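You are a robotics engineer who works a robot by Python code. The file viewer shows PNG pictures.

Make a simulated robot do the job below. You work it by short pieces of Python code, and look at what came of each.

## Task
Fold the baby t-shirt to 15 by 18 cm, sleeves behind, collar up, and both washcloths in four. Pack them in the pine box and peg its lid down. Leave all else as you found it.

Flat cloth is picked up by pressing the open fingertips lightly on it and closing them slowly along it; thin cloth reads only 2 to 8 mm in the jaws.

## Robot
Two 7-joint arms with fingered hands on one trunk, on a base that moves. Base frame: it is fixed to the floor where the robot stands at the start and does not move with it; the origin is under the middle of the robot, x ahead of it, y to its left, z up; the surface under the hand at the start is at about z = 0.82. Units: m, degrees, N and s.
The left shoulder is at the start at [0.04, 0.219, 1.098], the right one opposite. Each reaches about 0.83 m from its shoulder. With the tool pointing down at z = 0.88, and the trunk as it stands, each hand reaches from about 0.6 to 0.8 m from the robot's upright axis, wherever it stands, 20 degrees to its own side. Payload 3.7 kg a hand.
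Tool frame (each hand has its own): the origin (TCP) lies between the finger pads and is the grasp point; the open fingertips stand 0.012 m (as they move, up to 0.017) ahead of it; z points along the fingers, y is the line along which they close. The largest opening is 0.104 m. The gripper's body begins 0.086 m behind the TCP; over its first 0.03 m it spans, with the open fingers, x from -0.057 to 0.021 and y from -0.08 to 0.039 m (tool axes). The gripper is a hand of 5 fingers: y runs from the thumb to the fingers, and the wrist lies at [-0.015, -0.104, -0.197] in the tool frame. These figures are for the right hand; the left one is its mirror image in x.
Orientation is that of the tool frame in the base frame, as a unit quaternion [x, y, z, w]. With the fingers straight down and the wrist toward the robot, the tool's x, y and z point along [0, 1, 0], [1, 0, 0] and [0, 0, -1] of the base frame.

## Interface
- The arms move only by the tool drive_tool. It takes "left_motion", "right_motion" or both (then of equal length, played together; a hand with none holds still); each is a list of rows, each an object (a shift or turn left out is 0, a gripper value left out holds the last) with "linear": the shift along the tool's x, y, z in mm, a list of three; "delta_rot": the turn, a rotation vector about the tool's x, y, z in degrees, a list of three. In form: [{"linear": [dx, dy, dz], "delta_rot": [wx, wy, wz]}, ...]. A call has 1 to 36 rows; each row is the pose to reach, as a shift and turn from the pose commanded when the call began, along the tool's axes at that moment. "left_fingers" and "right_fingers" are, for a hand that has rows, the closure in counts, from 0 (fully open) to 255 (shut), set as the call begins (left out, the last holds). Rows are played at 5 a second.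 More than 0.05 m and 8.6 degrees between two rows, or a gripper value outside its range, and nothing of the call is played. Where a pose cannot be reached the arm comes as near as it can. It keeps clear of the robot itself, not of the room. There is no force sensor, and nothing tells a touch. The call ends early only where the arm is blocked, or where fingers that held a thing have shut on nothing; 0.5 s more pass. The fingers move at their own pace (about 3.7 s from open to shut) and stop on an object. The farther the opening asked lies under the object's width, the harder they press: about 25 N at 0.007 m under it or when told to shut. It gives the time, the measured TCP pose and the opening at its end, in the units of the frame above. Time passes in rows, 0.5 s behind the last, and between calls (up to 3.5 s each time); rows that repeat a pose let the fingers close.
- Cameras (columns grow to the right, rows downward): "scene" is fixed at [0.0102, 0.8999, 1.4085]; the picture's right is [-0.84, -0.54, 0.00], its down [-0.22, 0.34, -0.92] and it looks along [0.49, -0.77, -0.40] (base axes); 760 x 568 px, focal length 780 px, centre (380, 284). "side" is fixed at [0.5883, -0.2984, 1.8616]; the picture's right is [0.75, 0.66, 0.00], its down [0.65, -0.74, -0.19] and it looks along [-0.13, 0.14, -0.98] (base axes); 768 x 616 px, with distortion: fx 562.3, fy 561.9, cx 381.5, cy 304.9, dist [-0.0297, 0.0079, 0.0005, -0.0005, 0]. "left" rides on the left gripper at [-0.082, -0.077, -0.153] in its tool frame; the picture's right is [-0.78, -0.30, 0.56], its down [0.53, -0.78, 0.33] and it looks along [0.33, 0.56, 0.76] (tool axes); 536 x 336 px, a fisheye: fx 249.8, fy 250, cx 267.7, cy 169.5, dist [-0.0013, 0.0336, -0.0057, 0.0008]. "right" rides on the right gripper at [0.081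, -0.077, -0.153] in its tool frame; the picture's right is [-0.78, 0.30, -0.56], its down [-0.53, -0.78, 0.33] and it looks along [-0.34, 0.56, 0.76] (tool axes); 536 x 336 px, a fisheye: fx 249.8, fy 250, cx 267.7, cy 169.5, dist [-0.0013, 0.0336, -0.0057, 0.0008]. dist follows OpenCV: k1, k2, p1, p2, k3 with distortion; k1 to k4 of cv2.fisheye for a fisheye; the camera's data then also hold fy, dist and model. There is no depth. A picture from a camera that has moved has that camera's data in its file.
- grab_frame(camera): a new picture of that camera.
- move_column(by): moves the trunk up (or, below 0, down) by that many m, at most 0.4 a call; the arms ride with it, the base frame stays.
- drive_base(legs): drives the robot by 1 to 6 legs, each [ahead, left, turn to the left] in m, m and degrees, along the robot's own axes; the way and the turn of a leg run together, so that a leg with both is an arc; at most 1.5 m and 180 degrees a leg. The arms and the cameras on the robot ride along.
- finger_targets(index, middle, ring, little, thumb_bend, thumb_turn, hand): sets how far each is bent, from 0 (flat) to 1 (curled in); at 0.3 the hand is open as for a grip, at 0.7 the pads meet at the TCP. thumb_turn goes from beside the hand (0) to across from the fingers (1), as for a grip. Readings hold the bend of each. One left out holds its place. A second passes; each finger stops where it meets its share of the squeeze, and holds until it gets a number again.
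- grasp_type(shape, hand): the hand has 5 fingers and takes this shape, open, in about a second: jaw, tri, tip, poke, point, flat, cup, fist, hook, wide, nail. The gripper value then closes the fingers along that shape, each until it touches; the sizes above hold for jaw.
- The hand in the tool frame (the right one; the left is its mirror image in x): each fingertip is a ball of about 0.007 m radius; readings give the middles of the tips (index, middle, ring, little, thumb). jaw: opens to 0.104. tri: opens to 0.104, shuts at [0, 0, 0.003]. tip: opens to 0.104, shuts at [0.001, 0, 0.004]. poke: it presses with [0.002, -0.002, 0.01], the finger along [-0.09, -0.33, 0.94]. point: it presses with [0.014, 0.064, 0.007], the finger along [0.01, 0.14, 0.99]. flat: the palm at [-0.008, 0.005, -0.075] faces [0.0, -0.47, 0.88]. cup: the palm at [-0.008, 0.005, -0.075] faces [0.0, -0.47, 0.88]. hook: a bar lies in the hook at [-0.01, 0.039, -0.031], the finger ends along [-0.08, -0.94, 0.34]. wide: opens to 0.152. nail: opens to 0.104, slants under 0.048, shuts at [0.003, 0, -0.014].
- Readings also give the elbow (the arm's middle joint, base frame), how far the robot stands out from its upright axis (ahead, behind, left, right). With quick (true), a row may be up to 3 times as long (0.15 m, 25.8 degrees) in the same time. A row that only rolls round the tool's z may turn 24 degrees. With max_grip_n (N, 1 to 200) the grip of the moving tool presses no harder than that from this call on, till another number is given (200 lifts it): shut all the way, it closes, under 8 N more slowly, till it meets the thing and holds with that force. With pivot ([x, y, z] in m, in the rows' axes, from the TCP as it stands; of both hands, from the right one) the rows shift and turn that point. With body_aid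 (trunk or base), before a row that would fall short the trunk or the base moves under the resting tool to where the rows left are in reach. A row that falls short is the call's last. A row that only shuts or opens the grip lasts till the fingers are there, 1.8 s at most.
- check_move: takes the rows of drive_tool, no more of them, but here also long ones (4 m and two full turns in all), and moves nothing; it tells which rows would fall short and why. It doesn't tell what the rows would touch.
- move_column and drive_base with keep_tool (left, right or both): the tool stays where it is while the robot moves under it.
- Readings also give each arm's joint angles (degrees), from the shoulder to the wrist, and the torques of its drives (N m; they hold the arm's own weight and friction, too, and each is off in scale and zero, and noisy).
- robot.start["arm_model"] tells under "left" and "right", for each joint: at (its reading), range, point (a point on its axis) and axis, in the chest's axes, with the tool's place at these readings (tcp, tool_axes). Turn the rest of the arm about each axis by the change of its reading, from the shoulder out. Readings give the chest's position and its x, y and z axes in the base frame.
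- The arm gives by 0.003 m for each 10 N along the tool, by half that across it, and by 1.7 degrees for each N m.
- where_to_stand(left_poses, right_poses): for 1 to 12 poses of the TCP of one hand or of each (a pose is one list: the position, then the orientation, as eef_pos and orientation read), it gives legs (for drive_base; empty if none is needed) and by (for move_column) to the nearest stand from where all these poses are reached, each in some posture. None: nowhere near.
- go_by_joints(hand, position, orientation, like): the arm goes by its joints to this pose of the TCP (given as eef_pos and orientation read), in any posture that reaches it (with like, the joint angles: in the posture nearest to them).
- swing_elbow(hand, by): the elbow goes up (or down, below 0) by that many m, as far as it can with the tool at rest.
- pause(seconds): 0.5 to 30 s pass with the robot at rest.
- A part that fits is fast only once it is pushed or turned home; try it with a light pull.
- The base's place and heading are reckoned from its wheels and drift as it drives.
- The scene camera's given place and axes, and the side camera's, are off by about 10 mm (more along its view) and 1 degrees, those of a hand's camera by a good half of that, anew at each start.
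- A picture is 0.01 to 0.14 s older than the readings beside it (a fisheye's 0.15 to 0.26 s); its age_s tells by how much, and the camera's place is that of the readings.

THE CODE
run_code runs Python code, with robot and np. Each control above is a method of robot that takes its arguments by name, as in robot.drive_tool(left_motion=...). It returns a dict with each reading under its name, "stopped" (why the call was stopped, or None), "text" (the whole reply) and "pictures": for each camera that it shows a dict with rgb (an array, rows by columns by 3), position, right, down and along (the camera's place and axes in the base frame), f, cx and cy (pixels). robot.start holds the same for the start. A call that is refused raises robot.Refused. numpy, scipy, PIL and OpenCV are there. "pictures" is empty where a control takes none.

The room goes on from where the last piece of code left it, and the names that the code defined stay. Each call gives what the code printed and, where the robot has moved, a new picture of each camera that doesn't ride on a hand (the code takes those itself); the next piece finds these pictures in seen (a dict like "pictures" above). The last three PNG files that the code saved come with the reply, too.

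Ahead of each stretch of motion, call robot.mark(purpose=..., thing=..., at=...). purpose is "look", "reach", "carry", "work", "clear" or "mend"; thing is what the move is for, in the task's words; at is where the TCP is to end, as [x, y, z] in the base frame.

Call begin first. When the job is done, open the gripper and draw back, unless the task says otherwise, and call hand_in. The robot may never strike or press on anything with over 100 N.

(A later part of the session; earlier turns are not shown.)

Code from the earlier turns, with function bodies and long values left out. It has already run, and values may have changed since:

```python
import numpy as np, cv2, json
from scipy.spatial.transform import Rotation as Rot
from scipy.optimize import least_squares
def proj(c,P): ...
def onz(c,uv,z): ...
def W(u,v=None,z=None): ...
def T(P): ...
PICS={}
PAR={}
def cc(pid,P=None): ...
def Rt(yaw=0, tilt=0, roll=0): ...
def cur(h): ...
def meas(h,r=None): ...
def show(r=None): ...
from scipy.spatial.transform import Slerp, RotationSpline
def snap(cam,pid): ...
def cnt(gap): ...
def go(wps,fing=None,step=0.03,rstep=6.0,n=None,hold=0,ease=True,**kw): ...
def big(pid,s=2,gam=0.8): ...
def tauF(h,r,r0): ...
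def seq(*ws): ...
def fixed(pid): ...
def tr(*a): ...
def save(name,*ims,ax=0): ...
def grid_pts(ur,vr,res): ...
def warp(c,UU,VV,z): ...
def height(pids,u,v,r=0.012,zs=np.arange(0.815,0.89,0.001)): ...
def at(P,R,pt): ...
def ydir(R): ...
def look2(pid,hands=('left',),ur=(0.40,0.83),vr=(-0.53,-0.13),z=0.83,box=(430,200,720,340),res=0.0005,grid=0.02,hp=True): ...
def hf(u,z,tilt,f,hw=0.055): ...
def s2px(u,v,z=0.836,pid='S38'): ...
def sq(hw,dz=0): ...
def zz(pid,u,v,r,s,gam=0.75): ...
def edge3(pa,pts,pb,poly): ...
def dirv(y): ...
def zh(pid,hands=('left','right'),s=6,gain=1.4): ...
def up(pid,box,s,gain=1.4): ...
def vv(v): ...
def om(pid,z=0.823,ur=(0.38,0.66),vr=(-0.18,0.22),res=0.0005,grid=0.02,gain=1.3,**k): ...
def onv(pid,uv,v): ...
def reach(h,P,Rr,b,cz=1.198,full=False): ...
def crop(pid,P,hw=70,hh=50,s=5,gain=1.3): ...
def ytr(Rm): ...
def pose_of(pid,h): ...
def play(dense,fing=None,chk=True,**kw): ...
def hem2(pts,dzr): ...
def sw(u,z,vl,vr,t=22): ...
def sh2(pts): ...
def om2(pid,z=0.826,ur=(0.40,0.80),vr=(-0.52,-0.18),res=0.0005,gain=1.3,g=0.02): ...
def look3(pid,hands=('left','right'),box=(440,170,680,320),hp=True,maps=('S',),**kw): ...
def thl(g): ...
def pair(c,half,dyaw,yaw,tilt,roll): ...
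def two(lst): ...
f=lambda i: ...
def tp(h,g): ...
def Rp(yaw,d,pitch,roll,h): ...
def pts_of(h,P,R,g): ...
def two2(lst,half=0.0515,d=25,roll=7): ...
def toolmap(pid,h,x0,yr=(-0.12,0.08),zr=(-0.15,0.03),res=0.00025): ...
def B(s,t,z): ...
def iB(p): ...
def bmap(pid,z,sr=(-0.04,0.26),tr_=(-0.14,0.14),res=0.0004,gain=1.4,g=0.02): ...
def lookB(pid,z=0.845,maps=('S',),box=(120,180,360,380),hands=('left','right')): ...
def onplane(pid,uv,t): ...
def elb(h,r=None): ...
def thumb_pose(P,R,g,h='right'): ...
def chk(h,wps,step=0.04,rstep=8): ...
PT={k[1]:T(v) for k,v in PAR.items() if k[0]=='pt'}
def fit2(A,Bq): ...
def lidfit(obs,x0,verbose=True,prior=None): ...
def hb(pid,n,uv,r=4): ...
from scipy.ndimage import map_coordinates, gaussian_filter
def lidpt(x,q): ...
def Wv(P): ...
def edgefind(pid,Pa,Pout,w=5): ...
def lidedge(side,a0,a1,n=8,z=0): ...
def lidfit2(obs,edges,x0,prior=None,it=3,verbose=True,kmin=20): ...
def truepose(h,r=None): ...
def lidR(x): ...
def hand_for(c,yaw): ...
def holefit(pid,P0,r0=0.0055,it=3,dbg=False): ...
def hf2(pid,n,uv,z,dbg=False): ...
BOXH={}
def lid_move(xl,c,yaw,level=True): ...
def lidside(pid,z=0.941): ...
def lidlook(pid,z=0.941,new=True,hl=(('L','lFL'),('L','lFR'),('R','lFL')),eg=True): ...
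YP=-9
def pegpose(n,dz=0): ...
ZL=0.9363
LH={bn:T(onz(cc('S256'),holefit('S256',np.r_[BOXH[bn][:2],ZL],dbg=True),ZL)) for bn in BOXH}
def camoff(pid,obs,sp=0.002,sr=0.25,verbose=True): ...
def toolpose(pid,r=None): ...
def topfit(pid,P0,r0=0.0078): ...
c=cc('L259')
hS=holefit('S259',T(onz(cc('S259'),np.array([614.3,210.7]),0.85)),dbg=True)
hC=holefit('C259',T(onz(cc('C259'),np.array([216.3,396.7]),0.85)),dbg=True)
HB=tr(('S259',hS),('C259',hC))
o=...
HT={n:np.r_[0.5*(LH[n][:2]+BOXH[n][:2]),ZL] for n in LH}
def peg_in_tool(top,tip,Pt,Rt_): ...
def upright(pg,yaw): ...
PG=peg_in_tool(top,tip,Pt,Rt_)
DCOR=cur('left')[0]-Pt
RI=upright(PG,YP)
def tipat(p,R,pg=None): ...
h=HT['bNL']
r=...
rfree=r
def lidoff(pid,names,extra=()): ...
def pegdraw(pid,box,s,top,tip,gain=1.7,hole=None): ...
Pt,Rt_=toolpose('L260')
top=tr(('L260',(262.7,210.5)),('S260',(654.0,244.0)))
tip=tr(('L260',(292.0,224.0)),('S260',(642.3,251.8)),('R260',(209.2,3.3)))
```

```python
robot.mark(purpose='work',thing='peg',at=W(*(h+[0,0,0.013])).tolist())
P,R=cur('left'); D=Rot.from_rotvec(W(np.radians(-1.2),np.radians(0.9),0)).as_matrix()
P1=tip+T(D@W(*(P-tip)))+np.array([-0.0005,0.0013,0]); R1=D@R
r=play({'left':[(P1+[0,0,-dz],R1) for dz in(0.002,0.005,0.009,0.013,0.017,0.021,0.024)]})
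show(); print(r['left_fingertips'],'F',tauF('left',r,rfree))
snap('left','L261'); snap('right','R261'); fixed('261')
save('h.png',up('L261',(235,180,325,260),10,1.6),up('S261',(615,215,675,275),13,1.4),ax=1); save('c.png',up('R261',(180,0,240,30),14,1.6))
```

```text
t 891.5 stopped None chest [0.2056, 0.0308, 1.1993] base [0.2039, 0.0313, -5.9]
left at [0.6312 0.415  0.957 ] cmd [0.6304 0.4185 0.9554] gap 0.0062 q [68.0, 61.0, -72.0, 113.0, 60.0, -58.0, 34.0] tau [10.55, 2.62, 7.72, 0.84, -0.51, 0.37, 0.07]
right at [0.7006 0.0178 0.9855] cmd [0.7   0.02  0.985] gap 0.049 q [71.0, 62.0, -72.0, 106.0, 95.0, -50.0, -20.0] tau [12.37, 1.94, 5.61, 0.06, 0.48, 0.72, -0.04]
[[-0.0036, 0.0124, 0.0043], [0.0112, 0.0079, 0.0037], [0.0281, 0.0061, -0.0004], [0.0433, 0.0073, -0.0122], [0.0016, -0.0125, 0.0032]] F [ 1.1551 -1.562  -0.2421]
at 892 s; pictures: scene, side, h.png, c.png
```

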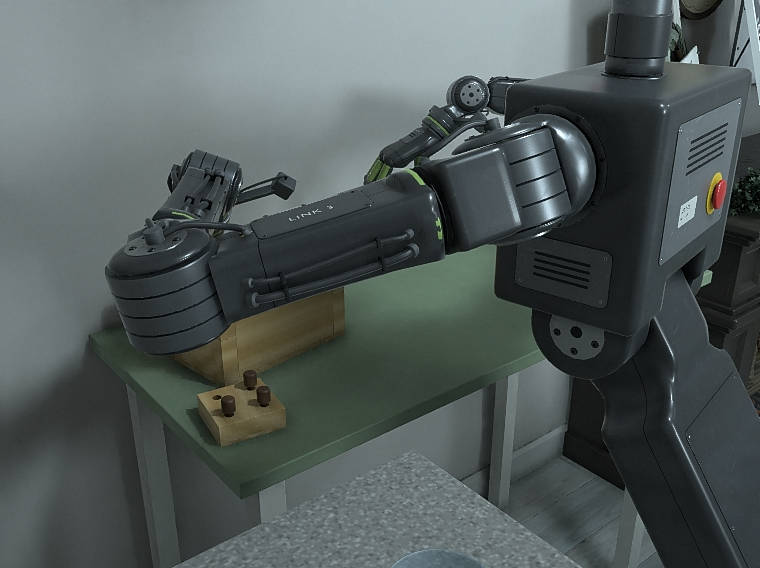

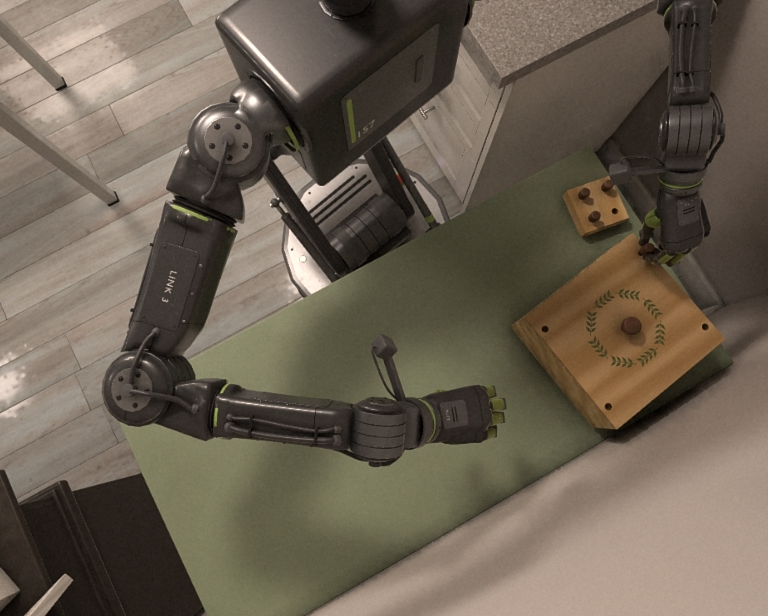

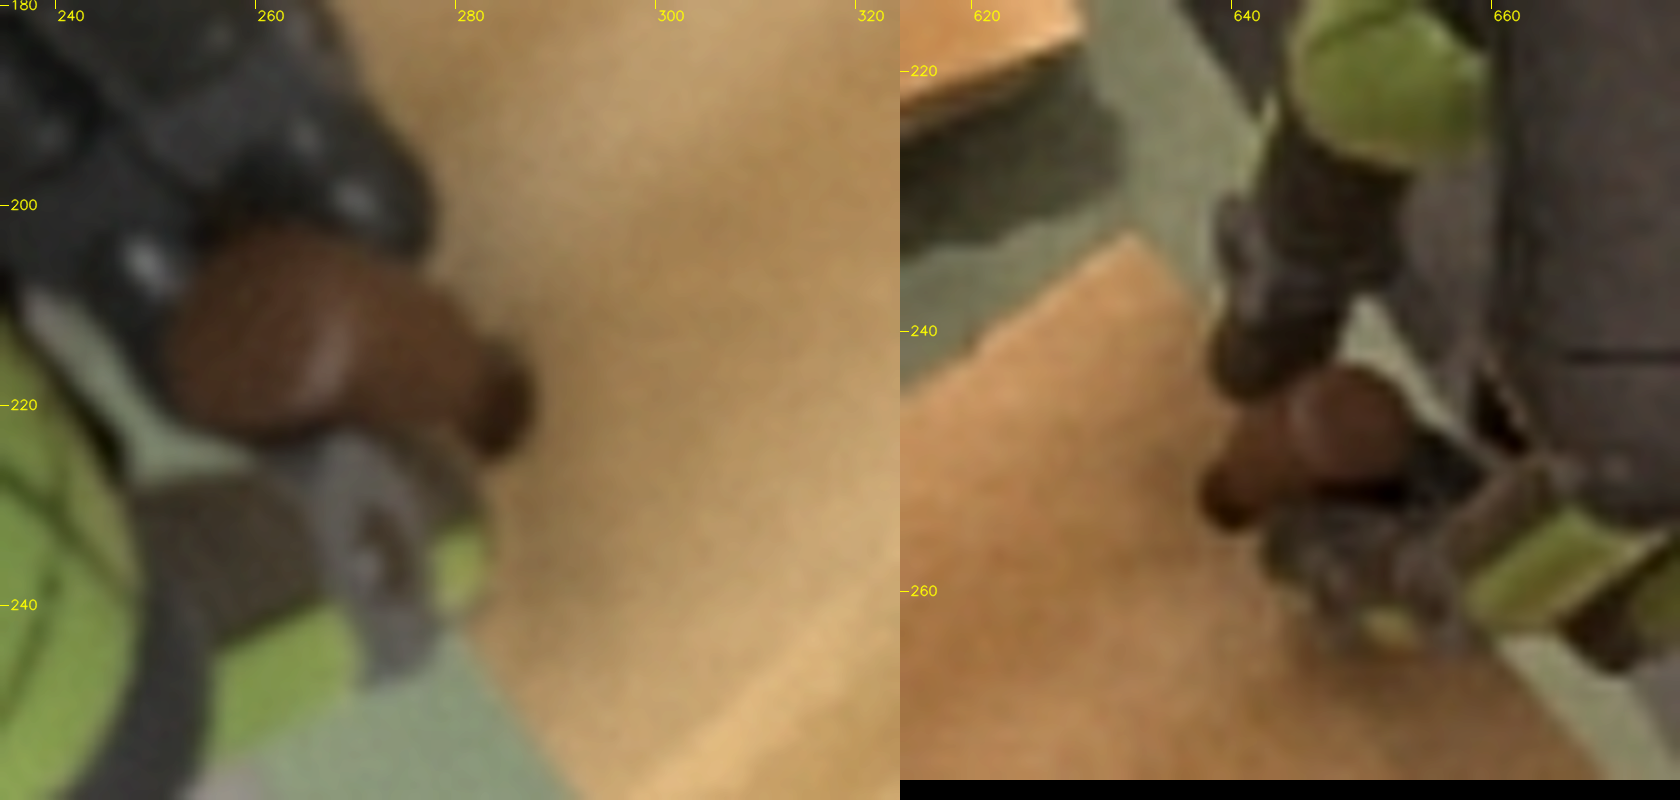

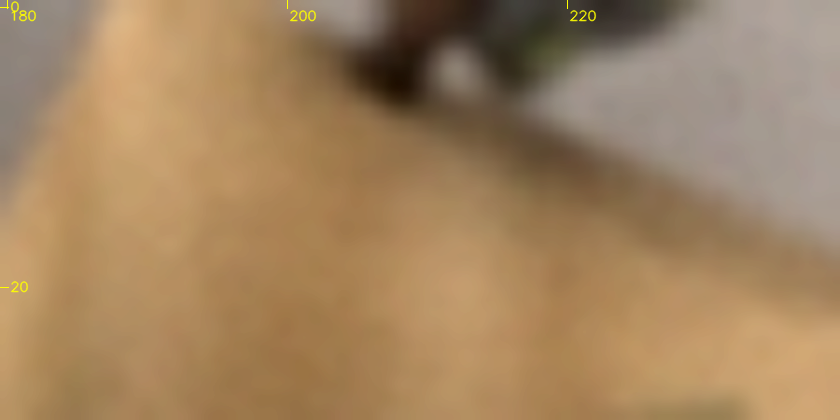

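```python
lidoff('L261',['bNR','bFR']); top=tr(('L261',(260.3,212.7)),('S261',(648.9,246.7))); print('top-hole',(top-h)*1000)
P,R=cur('left'); r0=r
r=play({'left':[(P+[0,-0.0007,-dz],R) for dz in(0.003,0.006,0.009,0.011,0.012)]})
show(); print(r['left_fingertips'],'F',tauF('left',r,r0))
snap('left','L262'); snap('right','R262'); fixed('262')
save('h.png',up('L262',(235,180,325,260),10,1.6),up('S262',(615,215,675,275),13,1.4),ax=1); save('c.png',up('R262',(180,0,240,30),14,1.6))
```

```text
L261 off mm [-1.  -0.2  0.5] deg [-0.05 -0.15 -0.16] res [[0.0, 0.1], [-0.0, -0.2]]
[0.6313 0.4145 0.9665] [[0.2, -0.1], [0.1, -0.0]]
top-hole [-1.1038  0.8379 30.2168]
t 893.0 stopped None chest [0.2047, 0.0308, 1.1995] base [0.2039, 0.0314, -5.9]
left at [0.631  0.4149 0.9484] cmd [0.6304 0.4178 0.9434] gap 0.006 q [67.0, 61.0, -72.0, 113.0, 59.0, -56.0, 35.0] tau [8.02, 1.74, 4.96, -0.27, -0.37, -0.09, -0.03]
right at [0.7005 0.0175 0.9856] cmd [0.7   0.02  0.985] gap 0.049 q [71.0, 62.0, -72.0, 106.0, 95.0, -50.0, -20.0] tau [12.1, 1.64, 5.35, 0.02, 0.51, 0.71, -0.08]
[[-0.0036, 0.014, 0.0032], [0.0112, 0.0079, 0.0037], [0.0281, 0.0061, -0.0004], [0.0433, 0.0073, -0.0122], [0.0008, -0.012, 0.0015]] F [-3.5081  1.5408  8.0663]
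at 893 s; pictures: scene, side, h.png, c.png
```

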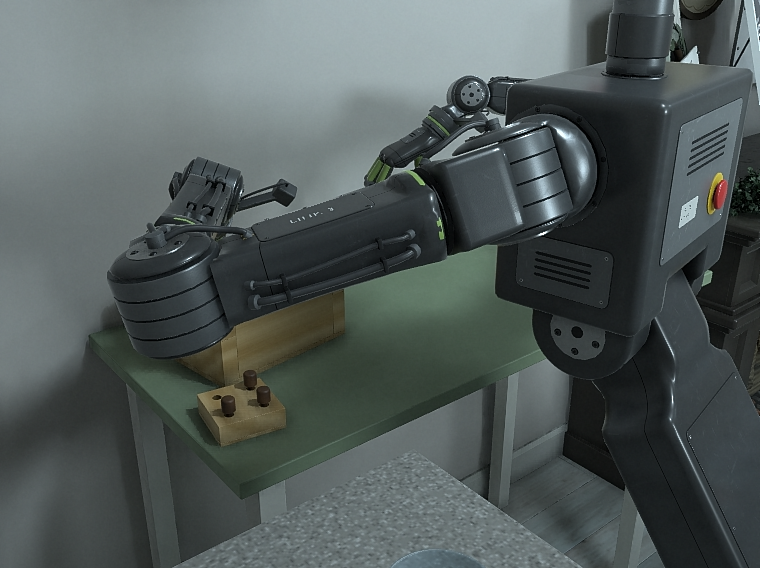

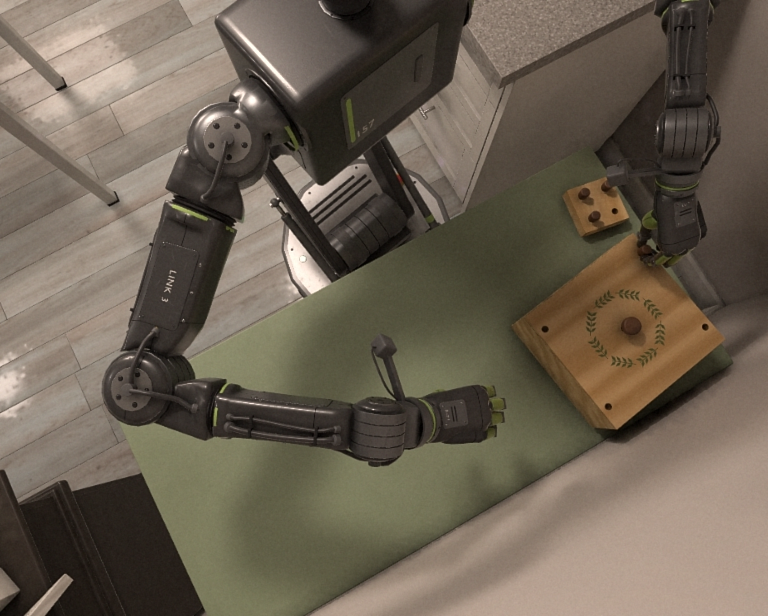

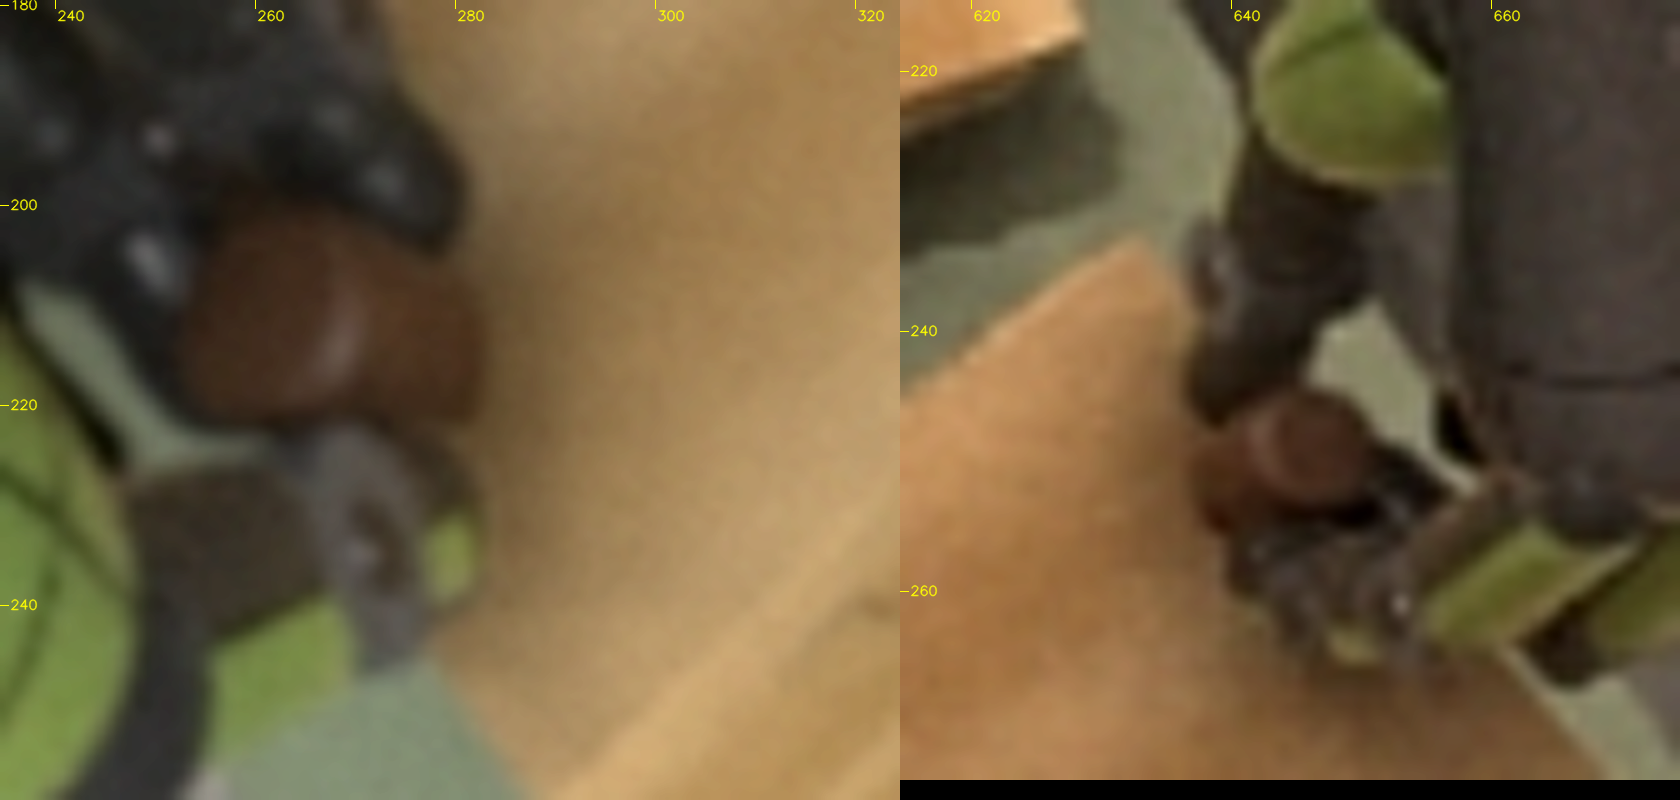

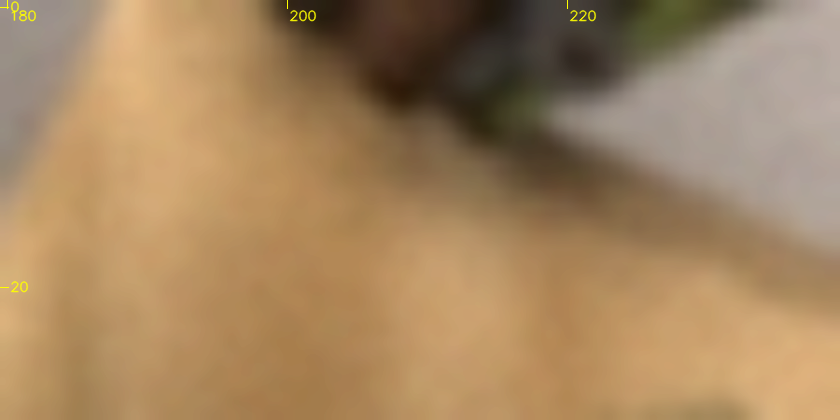

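```python
lidoff('L262',['bNR','bFR']); top=tr(('L262',(261.2,210.7)),('S262',(646.0,248.7))); print('top-hole',(top-h)*1000)
Pt,Rt_=toolpose('L262'); print(Pt,[ (Pt+T(Rt_@np.array(p)))[2].round(4) for p in r['left_fingertips']])
# head length from the pegs still in the block, seen by the scene camera
c=cc('C259'); 
for n,yb in (('pNL',(227.7,411.5)),('pNR',(262.8,402.3)),('pFR',(249.6,385.8))):
    print(n,[(dz,proj(c,W(*(PT[n]+[0,0,-dz]))).round(1).tolist()) for dz in(0,0.018,0.02,0.022,0.0243)])
im=up('C259',(215,365,280,422),16,1.6)
for n in('pNL','pNR','pFR'):
    for dz,rr,col in((0.0,0.007,(0,255,255)),(0.02,0.0082,(0,255,255)),(0.0243,0.0057,(255,0,255))):
        a=np.radians(np.arange(0,360,15)); uv=(proj(c,Wv(PT[n]+np.stack([rr*np.cos(a),rr*np.sin(a),a*0-dz],1)))-[215,365]+0.5)*16
        for p in uv: cv2.circle(im,(int(p[0]),int(p[1])),1,col,-1)
save('c.png',im); print(r['text'])
```

```text
L262 off mm [-1.7 -0.2  0.5] deg [-0.04 -0.14 -0.16] res [[0.1, 0.1], [-0.1, -0.2]]
[0.6316 0.4132 0.9575] [[0.1, -0.1], [0.0, -0.0]]
top-hole [-0.8118 -0.4041 21.2306]
[0.6299 0.4144 0.9491] [np.float64(0.9468), np.float64(0.9455), np.float64(0.949), np.float64(0.9603), np.float64(0.947)]
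pNL [(0, [227.9, 397.5]), (0.018, [229.0, 409.6]), (0.02, [229.1, 411.0]), (0.022, [229.2, 412.3]), (0.0243, [229.3, 413.8])]
pNR [(0, [263.0, 388.2]), (0.018, [263.8, 400.1]), (0.02, [263.9, 401.5]), (0.022, [263.9, 402.8]), (0.0243, [264.1, 404.3])]
pFR [(0, [249.7, 372.1]), (0.018, [250.6, 383.7]), (0.02, [250.7, 385.0]), (0.022, [250.8, 386.3]), (0.0243, [250.9, 387.8])]
t: 893.0
left_eef_pos: [0.7253, 0.1901, 0.9497]
left_orientation: [0.855, 0.517, -0.001, 0.03]
left_finger_gap: 0.006
left_shape: jaw
left_bend: [0.65, 0.69, 0.71, 0.71, 0.66, 1.0]
left_fingertips: [[-0.0036, 0.014, 0.0032], [0.0112, 0.0079, 0.0037], [0.0281, 0.0061, -0.0004], [0.0433, 0.0073, -0.0122], [0.0008, -0.012, 0.0015]]
left_joint angles: [66.6, 60.8, -72.1, 112.7, 58.8, -56.4, 34.8]
left_joint torques: [8.02, 1.74, 4.96, -0.27, -0.37, -0.09, -0.03]
left_elbow: [0.453, 0.4952, 1.1371]
right_eef_pos: [0.6661, -0.2076, 0.9835]
right_orientation: [0.329, 0.942, 0.064, 0.022]
right_finger_gap: 0.049
right_shape: jaw
right_bend: [0.51, 0.52, 0.52, 0.52, 0.5, 1.0]
right_fingertips: [[0.0055, 0.0317, 0.0044], [-0.0109, 0.0305, 0.0042], [-0.0268, 0.0307, 0.0], [-0.0432, 0.0333, -0.0121], [0.0002, -0.0317, 0.0026]]
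right_joint angles: [70.6, 61.9, -71.7, 106.3, 95.4, -50.5, -19.5]
right_joint torques: [12.1, 1.64, 5.35, 0.02, 0.51, 0.71, -0.08]
right_elbow: [0.349, -0.4771, 1.1509]
left joints allow a turn about the tool's z of: [190.0, -140.0]
trunk travel left (down, up): [-0.436, 0.035]
robot x, y, heading: [0.2039, 0.0314, -5.9]
stands out: [0.56, 0.32, 0.56, 0.56]
chest position: [0.2047, 0.0308, 1.1995]
chest axes: [[0.9944, -0.1054, -0.0012], [0.1054, 0.9944, 0.0006], [0.0012, -0.0007, 1.0]]
at 893 s; pictures: c.png
```

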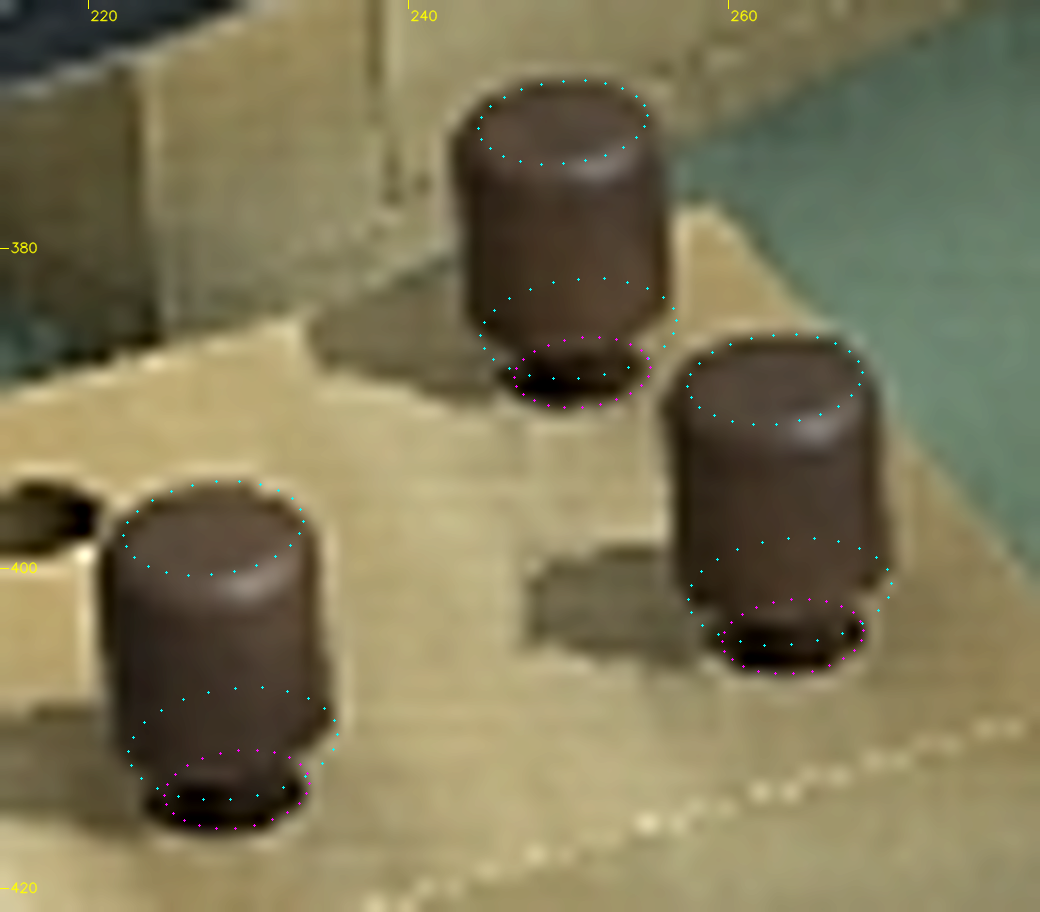

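```python
P,R=cur('left')
def press(dz,n=3):
    P,R=cur('left'); r=play({'left':[(P+[0,0,-dz*(i+1)/n],R) for i in range(n)]})
    print('cmd z %.4f meas %s F %s gap %s'%(cur('left')[0][2],meas('left').round(4),tauF('left',r,r0).round(1),r['left_finger_gap']),r['left_fingertips'][:2],r['left_fingertips'][4],r['stopped']); return r
r=press(0.005)
snap('left','L263'); snap('right','R263'); fixed('263')
save('h.png',up('L263',(235,180,325,260),10,1.6),up('S263',(615,215,675,275),13,1.4),ax=1); save('c.png',up('R263',(180,0,240,30),14,1.6))
```

```text
cmd z 0.9384 meas [0.6313 0.415  0.9483] F [-1.4  2.2 14.9] gap 0.0057 [[-0.0033, 0.0138, 0.0038], [0.0112, 0.0079, 0.0037]] [0.0008, -0.012, 0.0015] None
at 894 s; pictures: scene, side, h.png, c.png
```

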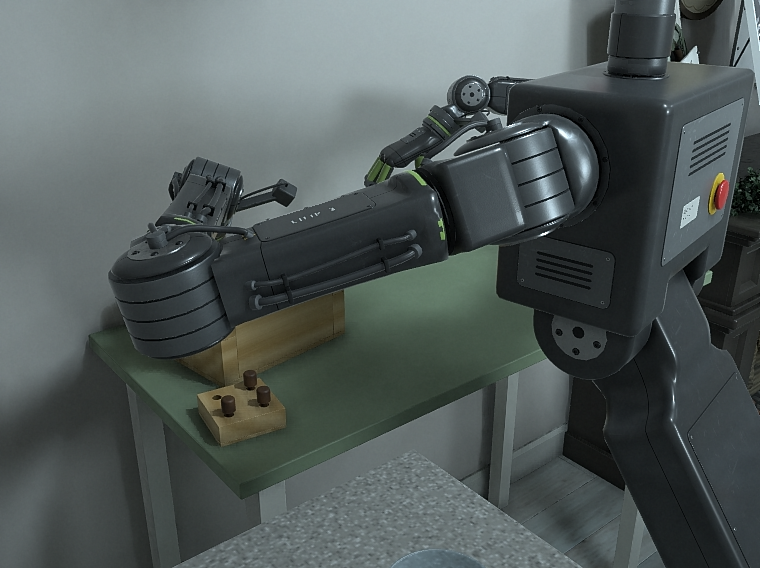

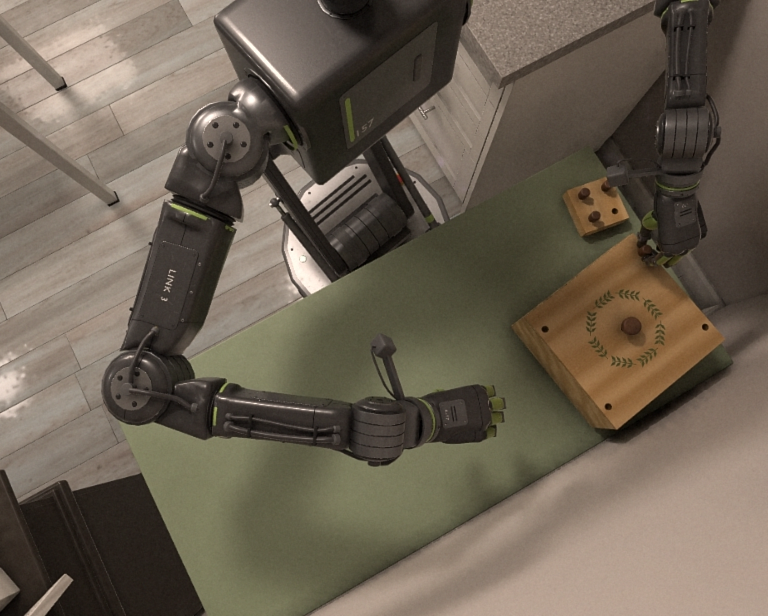

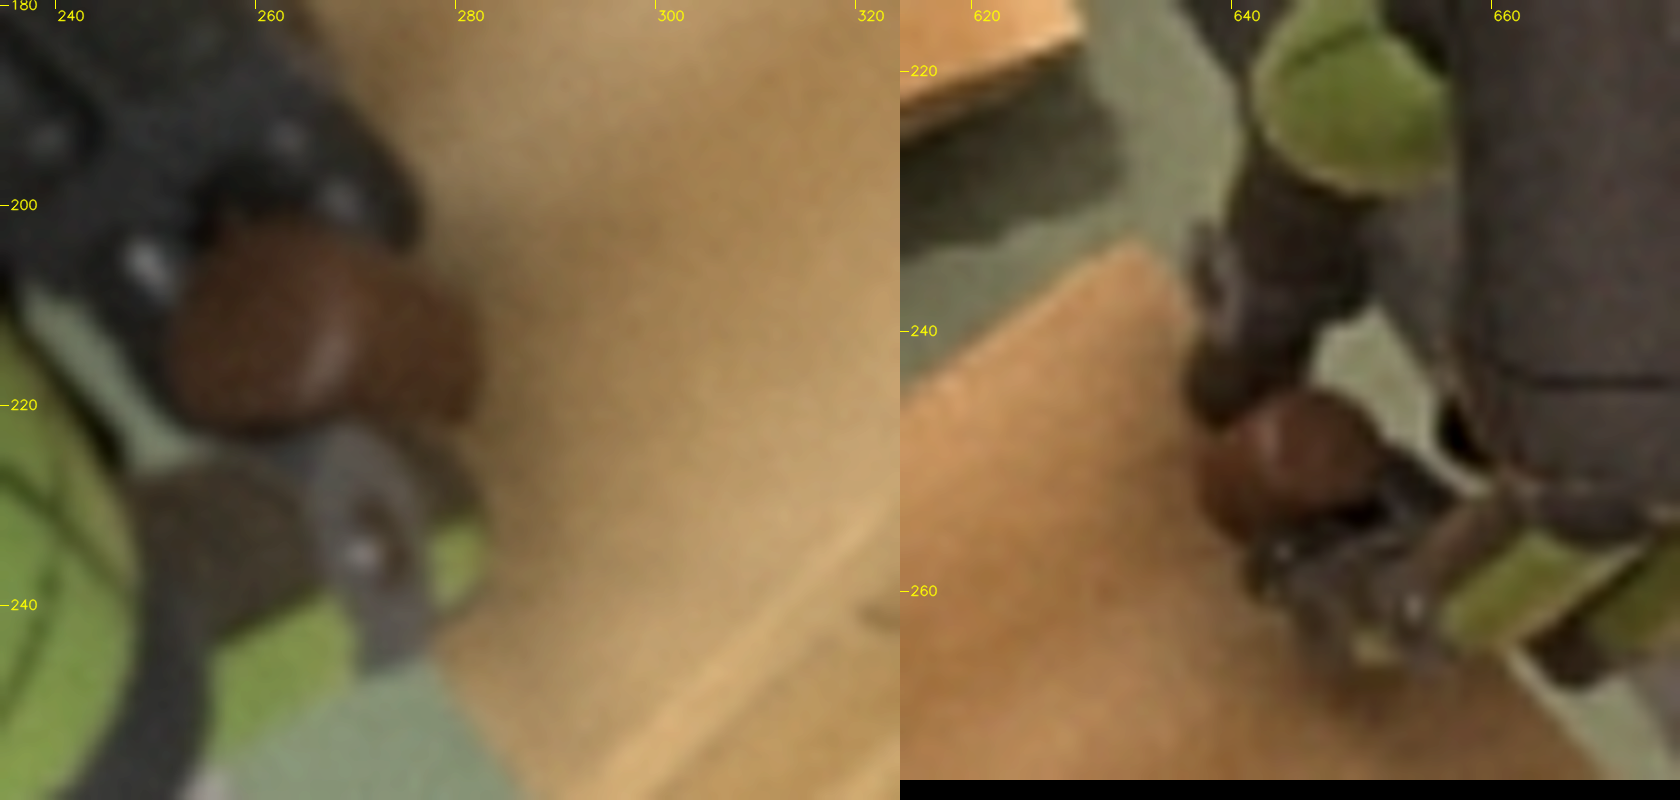

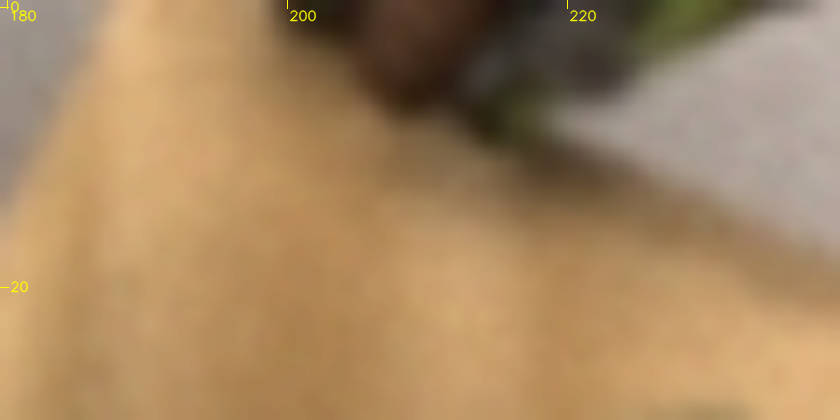

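```python
lidoff('L263',['bNR','bFR']); top=tr(('L263',(260.6,212.3)),('S263',(646.7,249.0))); print('top-hole',(top-h)*1000)
P,R=cur('left'); z0=0.9468
r=play({'left':[(np.r_[P[:2],z],R) for z in(0.943,z0,z0,z0,z0,z0+0.002,z0+0.005,z0+0.006)]},fing={'left':cnt(0.019)})
print(meas('left'),r['left_finger_gap'],r['left_fingertips']); snap('left','L264'); fixed('264')
save('h.png',up('L264',(235,180,325,260),10,1.6),up('S264',(615,215,675,275),13,1.4),ax=1)
```

```text
L263 off mm [-1.  -0.4  0.6] deg [-0.05 -0.08 -0.09] res [[0.0, 0.1], [-0.0, -0.1]]
[0.6325 0.4148 0.956 ] [[0.1, 0.0], [0.0, -0.0]]
top-hole [ 0.1405  1.1468 19.7187]
[0.6308 0.4159 0.9536] 0.0189 [[-0.0063, 0.0174, 0.0038], [0.0107, 0.0167, 0.0041], [0.0281, 0.0166, -0.0002], [0.0432, 0.0183, -0.0115], [-0.0005, -0.0176, 0.0031]]
at 896 s; pictures: scene, side, h.png
```

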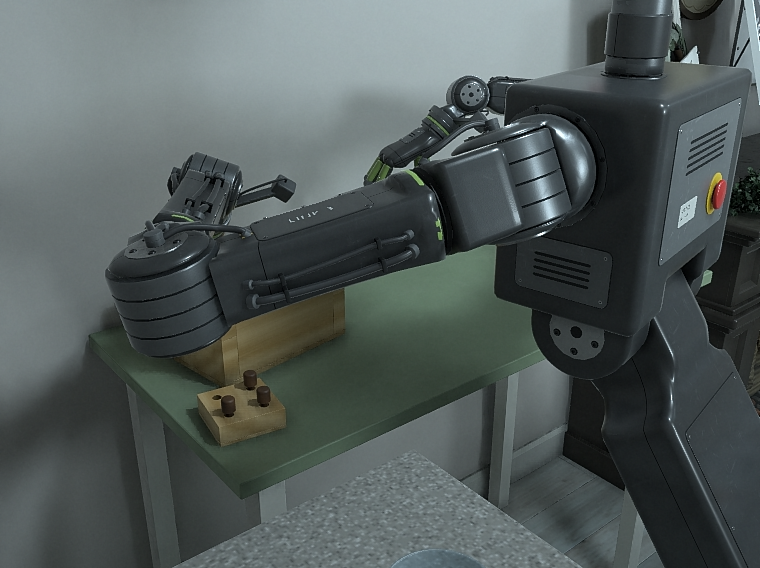

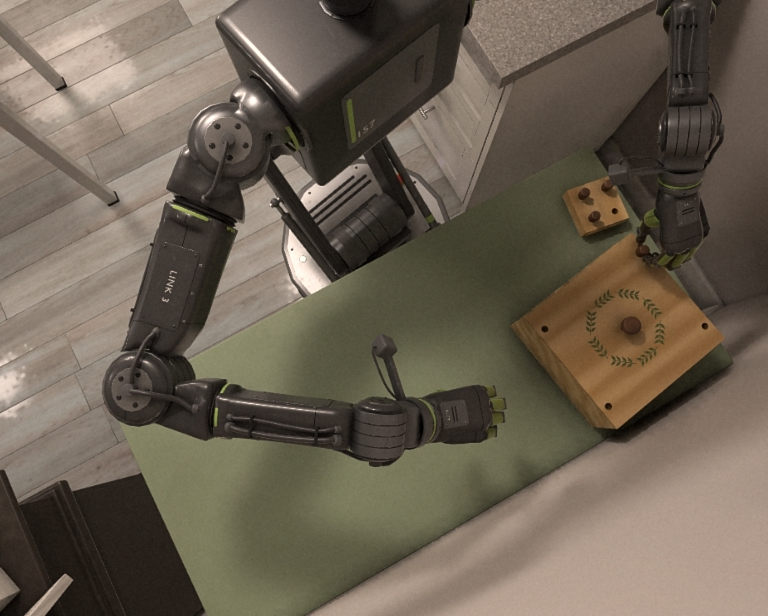

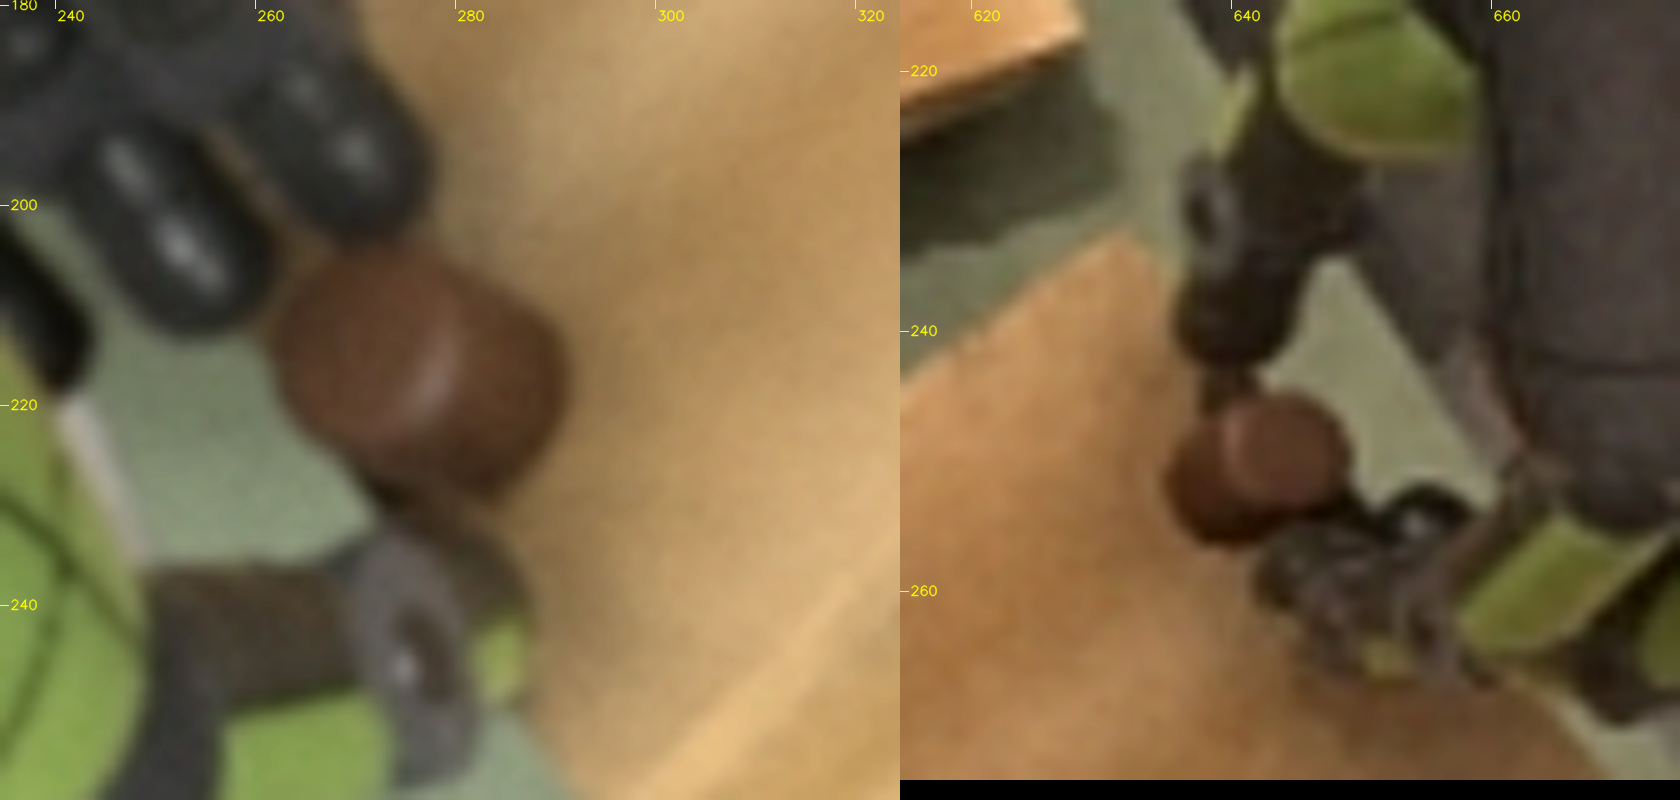

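```python
def holesS(pid,names):
    out={n:T(onz(cc(pid),holefit(pid,LH[n]),ZL)) for n in names}; print(pid,{n:((out[n]-BOXH[n])[:2]*1000).round(1).tolist() for n in out}); return out
for p in('S260','S261','S262','S263','S264'): o=holesS(p,['bFL','bFR','bNR'])
def shiftS(a,b_,box):
    x0,y0,x1,y1=box; A=PICS[a]['c']['rgb'].astype(np.float32).mean(2); Bq=PICS[b_]['c']['rgb'].astype(np.float32).mean(2)
    A=gaussian_filter(A,0.8); Bq=gaussian_filter(Bq,0.8); yy,xx=np.mgrid[y0:y1,x0:x1]
    f=lambda d:(map_coordinates(Bq,[yy+d[1],xx+d[0]],order=3)*d[2]+d[3]-A[y0:y1,x0:x1]).ravel()
    return least_squares(f,[0,0,1,0],diff_step=None,x_scale=[1,1,.1,10],loss='soft_l1',f_scale=3).x[:2].round(2)
print('box foot corners in side picture',shiftS('S256','S264',(507,320,520,334)),shiftS('S256','S264',(585,420,600,433)))
print('box foot in scene picture',shiftS('C256','C264',(330,322,352,345)))
LHn=dict(LH); LHn.update(o)
camoff('L264',[(LHn[n],holefit('L264',LHn[n]),0.35) for n in('bNR','bFR')]); top=tr(('L264',(270.7,214.7)),('S264',(644.4,249.3))); print('top-hole',(top-h)*1000)
snap('right','R264')
save('h.png',big('L264')); save('c.png',up('R264',(180,0,240,30),14,1.6),up('R263',(180,0,240,30),14,1.6),ax=1)
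```

```text
S260 {'bFL': [0.0, -0.5], 'bFR': [-0.0, -0.0], 'bNR': [0.5, 0.3]}
S261 {'bFL': [0.0, -0.5], 'bFR': [-0.0, -0.0], 'bNR': [0.5, 0.3]}
S262 {'bFL': [0.3, -0.6], 'bFR': [0.1, -0.1], 'bNR': [0.5, 0.2]}
S263 {'bFL': [0.4, -0.7], 'bFR': [0.1, -0.2], 'bNR': [0.6, 0.1]}
S264 {'bFL': [-1.2, -0.2], 'bFR': [-0.2, 0.3], 'bNR': [0.2, 0.0]}
box foot corners in side picture [-0.   -0.23] [-0.04 -0.51]
box foot in scene picture [0.04 0.4 ]
L264 off mm [-1.3 -0.3  0.5] deg [-0.05 -0.12 -0.15] res [[0.0, 0.1], [-0.0, -0.2]]
[0.631  0.4132 0.9521] [[-0.0, -0.0], [-0.0, 0.0]]
top-hole [-1.3948 -0.4167 15.7672]
at 896 s; pictures: h.png, c.png
```

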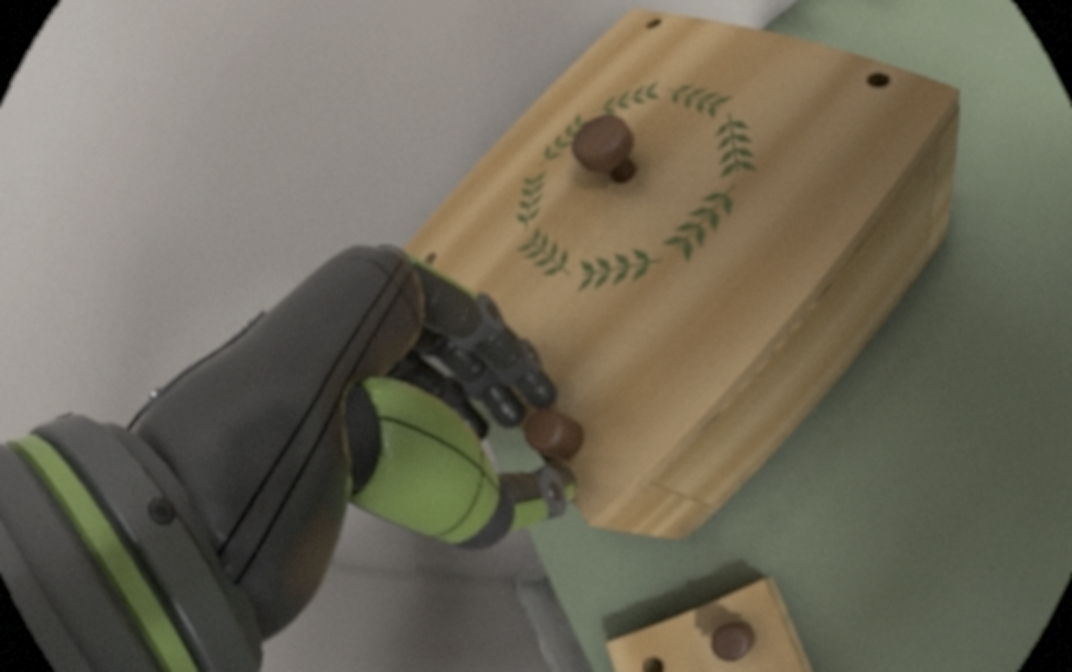

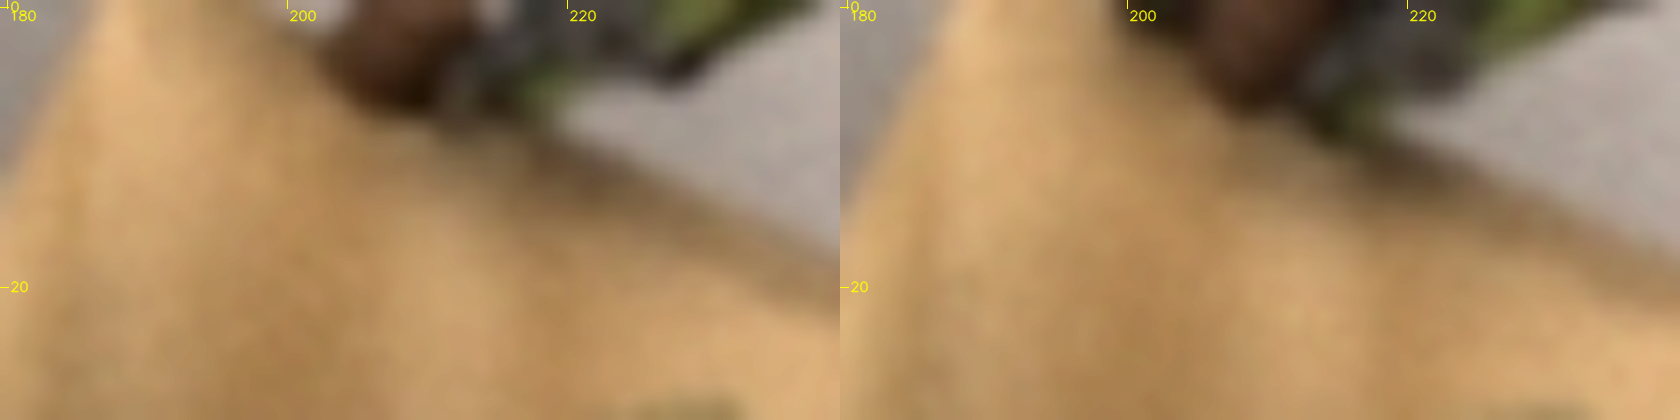

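```python
Pt,Rt_=toolpose('L264'); print('peg top in tool',Rt_.T@W(*(top-Pt)))
P,R=cur('left'); R=Rt(YP,0,0)
want=at((0.6315,0.4134,0.9515),R,(0.002,0.001,0))[0]; Pn=P+(want-Pt); print(Pn-P)
r=play({'left':[(P+(Pn-P)*k,Slerp([0,1],Rot.from_matrix([cur('left')[1],R]))(k).as_matrix()) for k in(0.5,1)]})
r=play({'left':[(Pn,R)]*3},fing={'left':255}); r0=r
print(meas('left'),r['left_finger_gap'],r['left_fingertips'])
r=press(0.006); r=press(0.005)
snap('left','L265'); snap('right','R265'); fixed('265'); holesS('S265',['bFL','bFR','bNR'])
save('h.png',up('L265',(235,180,325,260),10,1.6),up('S265',(615,215,675,275),13,1.4),ax=1); save('c.png',up('R265',(180,0,240,30),14,1.6))
```

```text
peg top in tool [-0.0019  0.0013  0.0023]
[ 0.0002 -0.0038 -0.0028]
[0.6304 0.4117 0.9513] 0.0064 [[-0.0063, 0.0119, 0.004], [0.0116, 0.0113, 0.0051], [0.0275, 0.0062, -0.0002], [0.0428, 0.0078, -0.0118], [0.0004, -0.0108, 0.0027]]
cmd z 0.9440 meas [0.6306 0.4113 0.9508] F [-3.5  2.3  9.8] gap 0.0067 [[-0.0075, 0.0116, 0.0042], [0.0107, 0.012, 0.0032]] [0.0004, -0.0108, 0.0027] None
cmd z 0.9390 meas [0.6308 0.4113 0.95  ] F [-1.1  1.  14.4] gap 0.0069 [[-0.0075, 0.0116, 0.0042], [0.0109, 0.0108, 0.004]] [0.0004, -0.0108, 0.0027] None
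S265 {'bFL': [-0.8, -0.3], 'bFR': [-0.1, 0.3], 'bNR': [0.3, -0.1]}
at 900 s; pictures: scene, side, h.png, c.png
```

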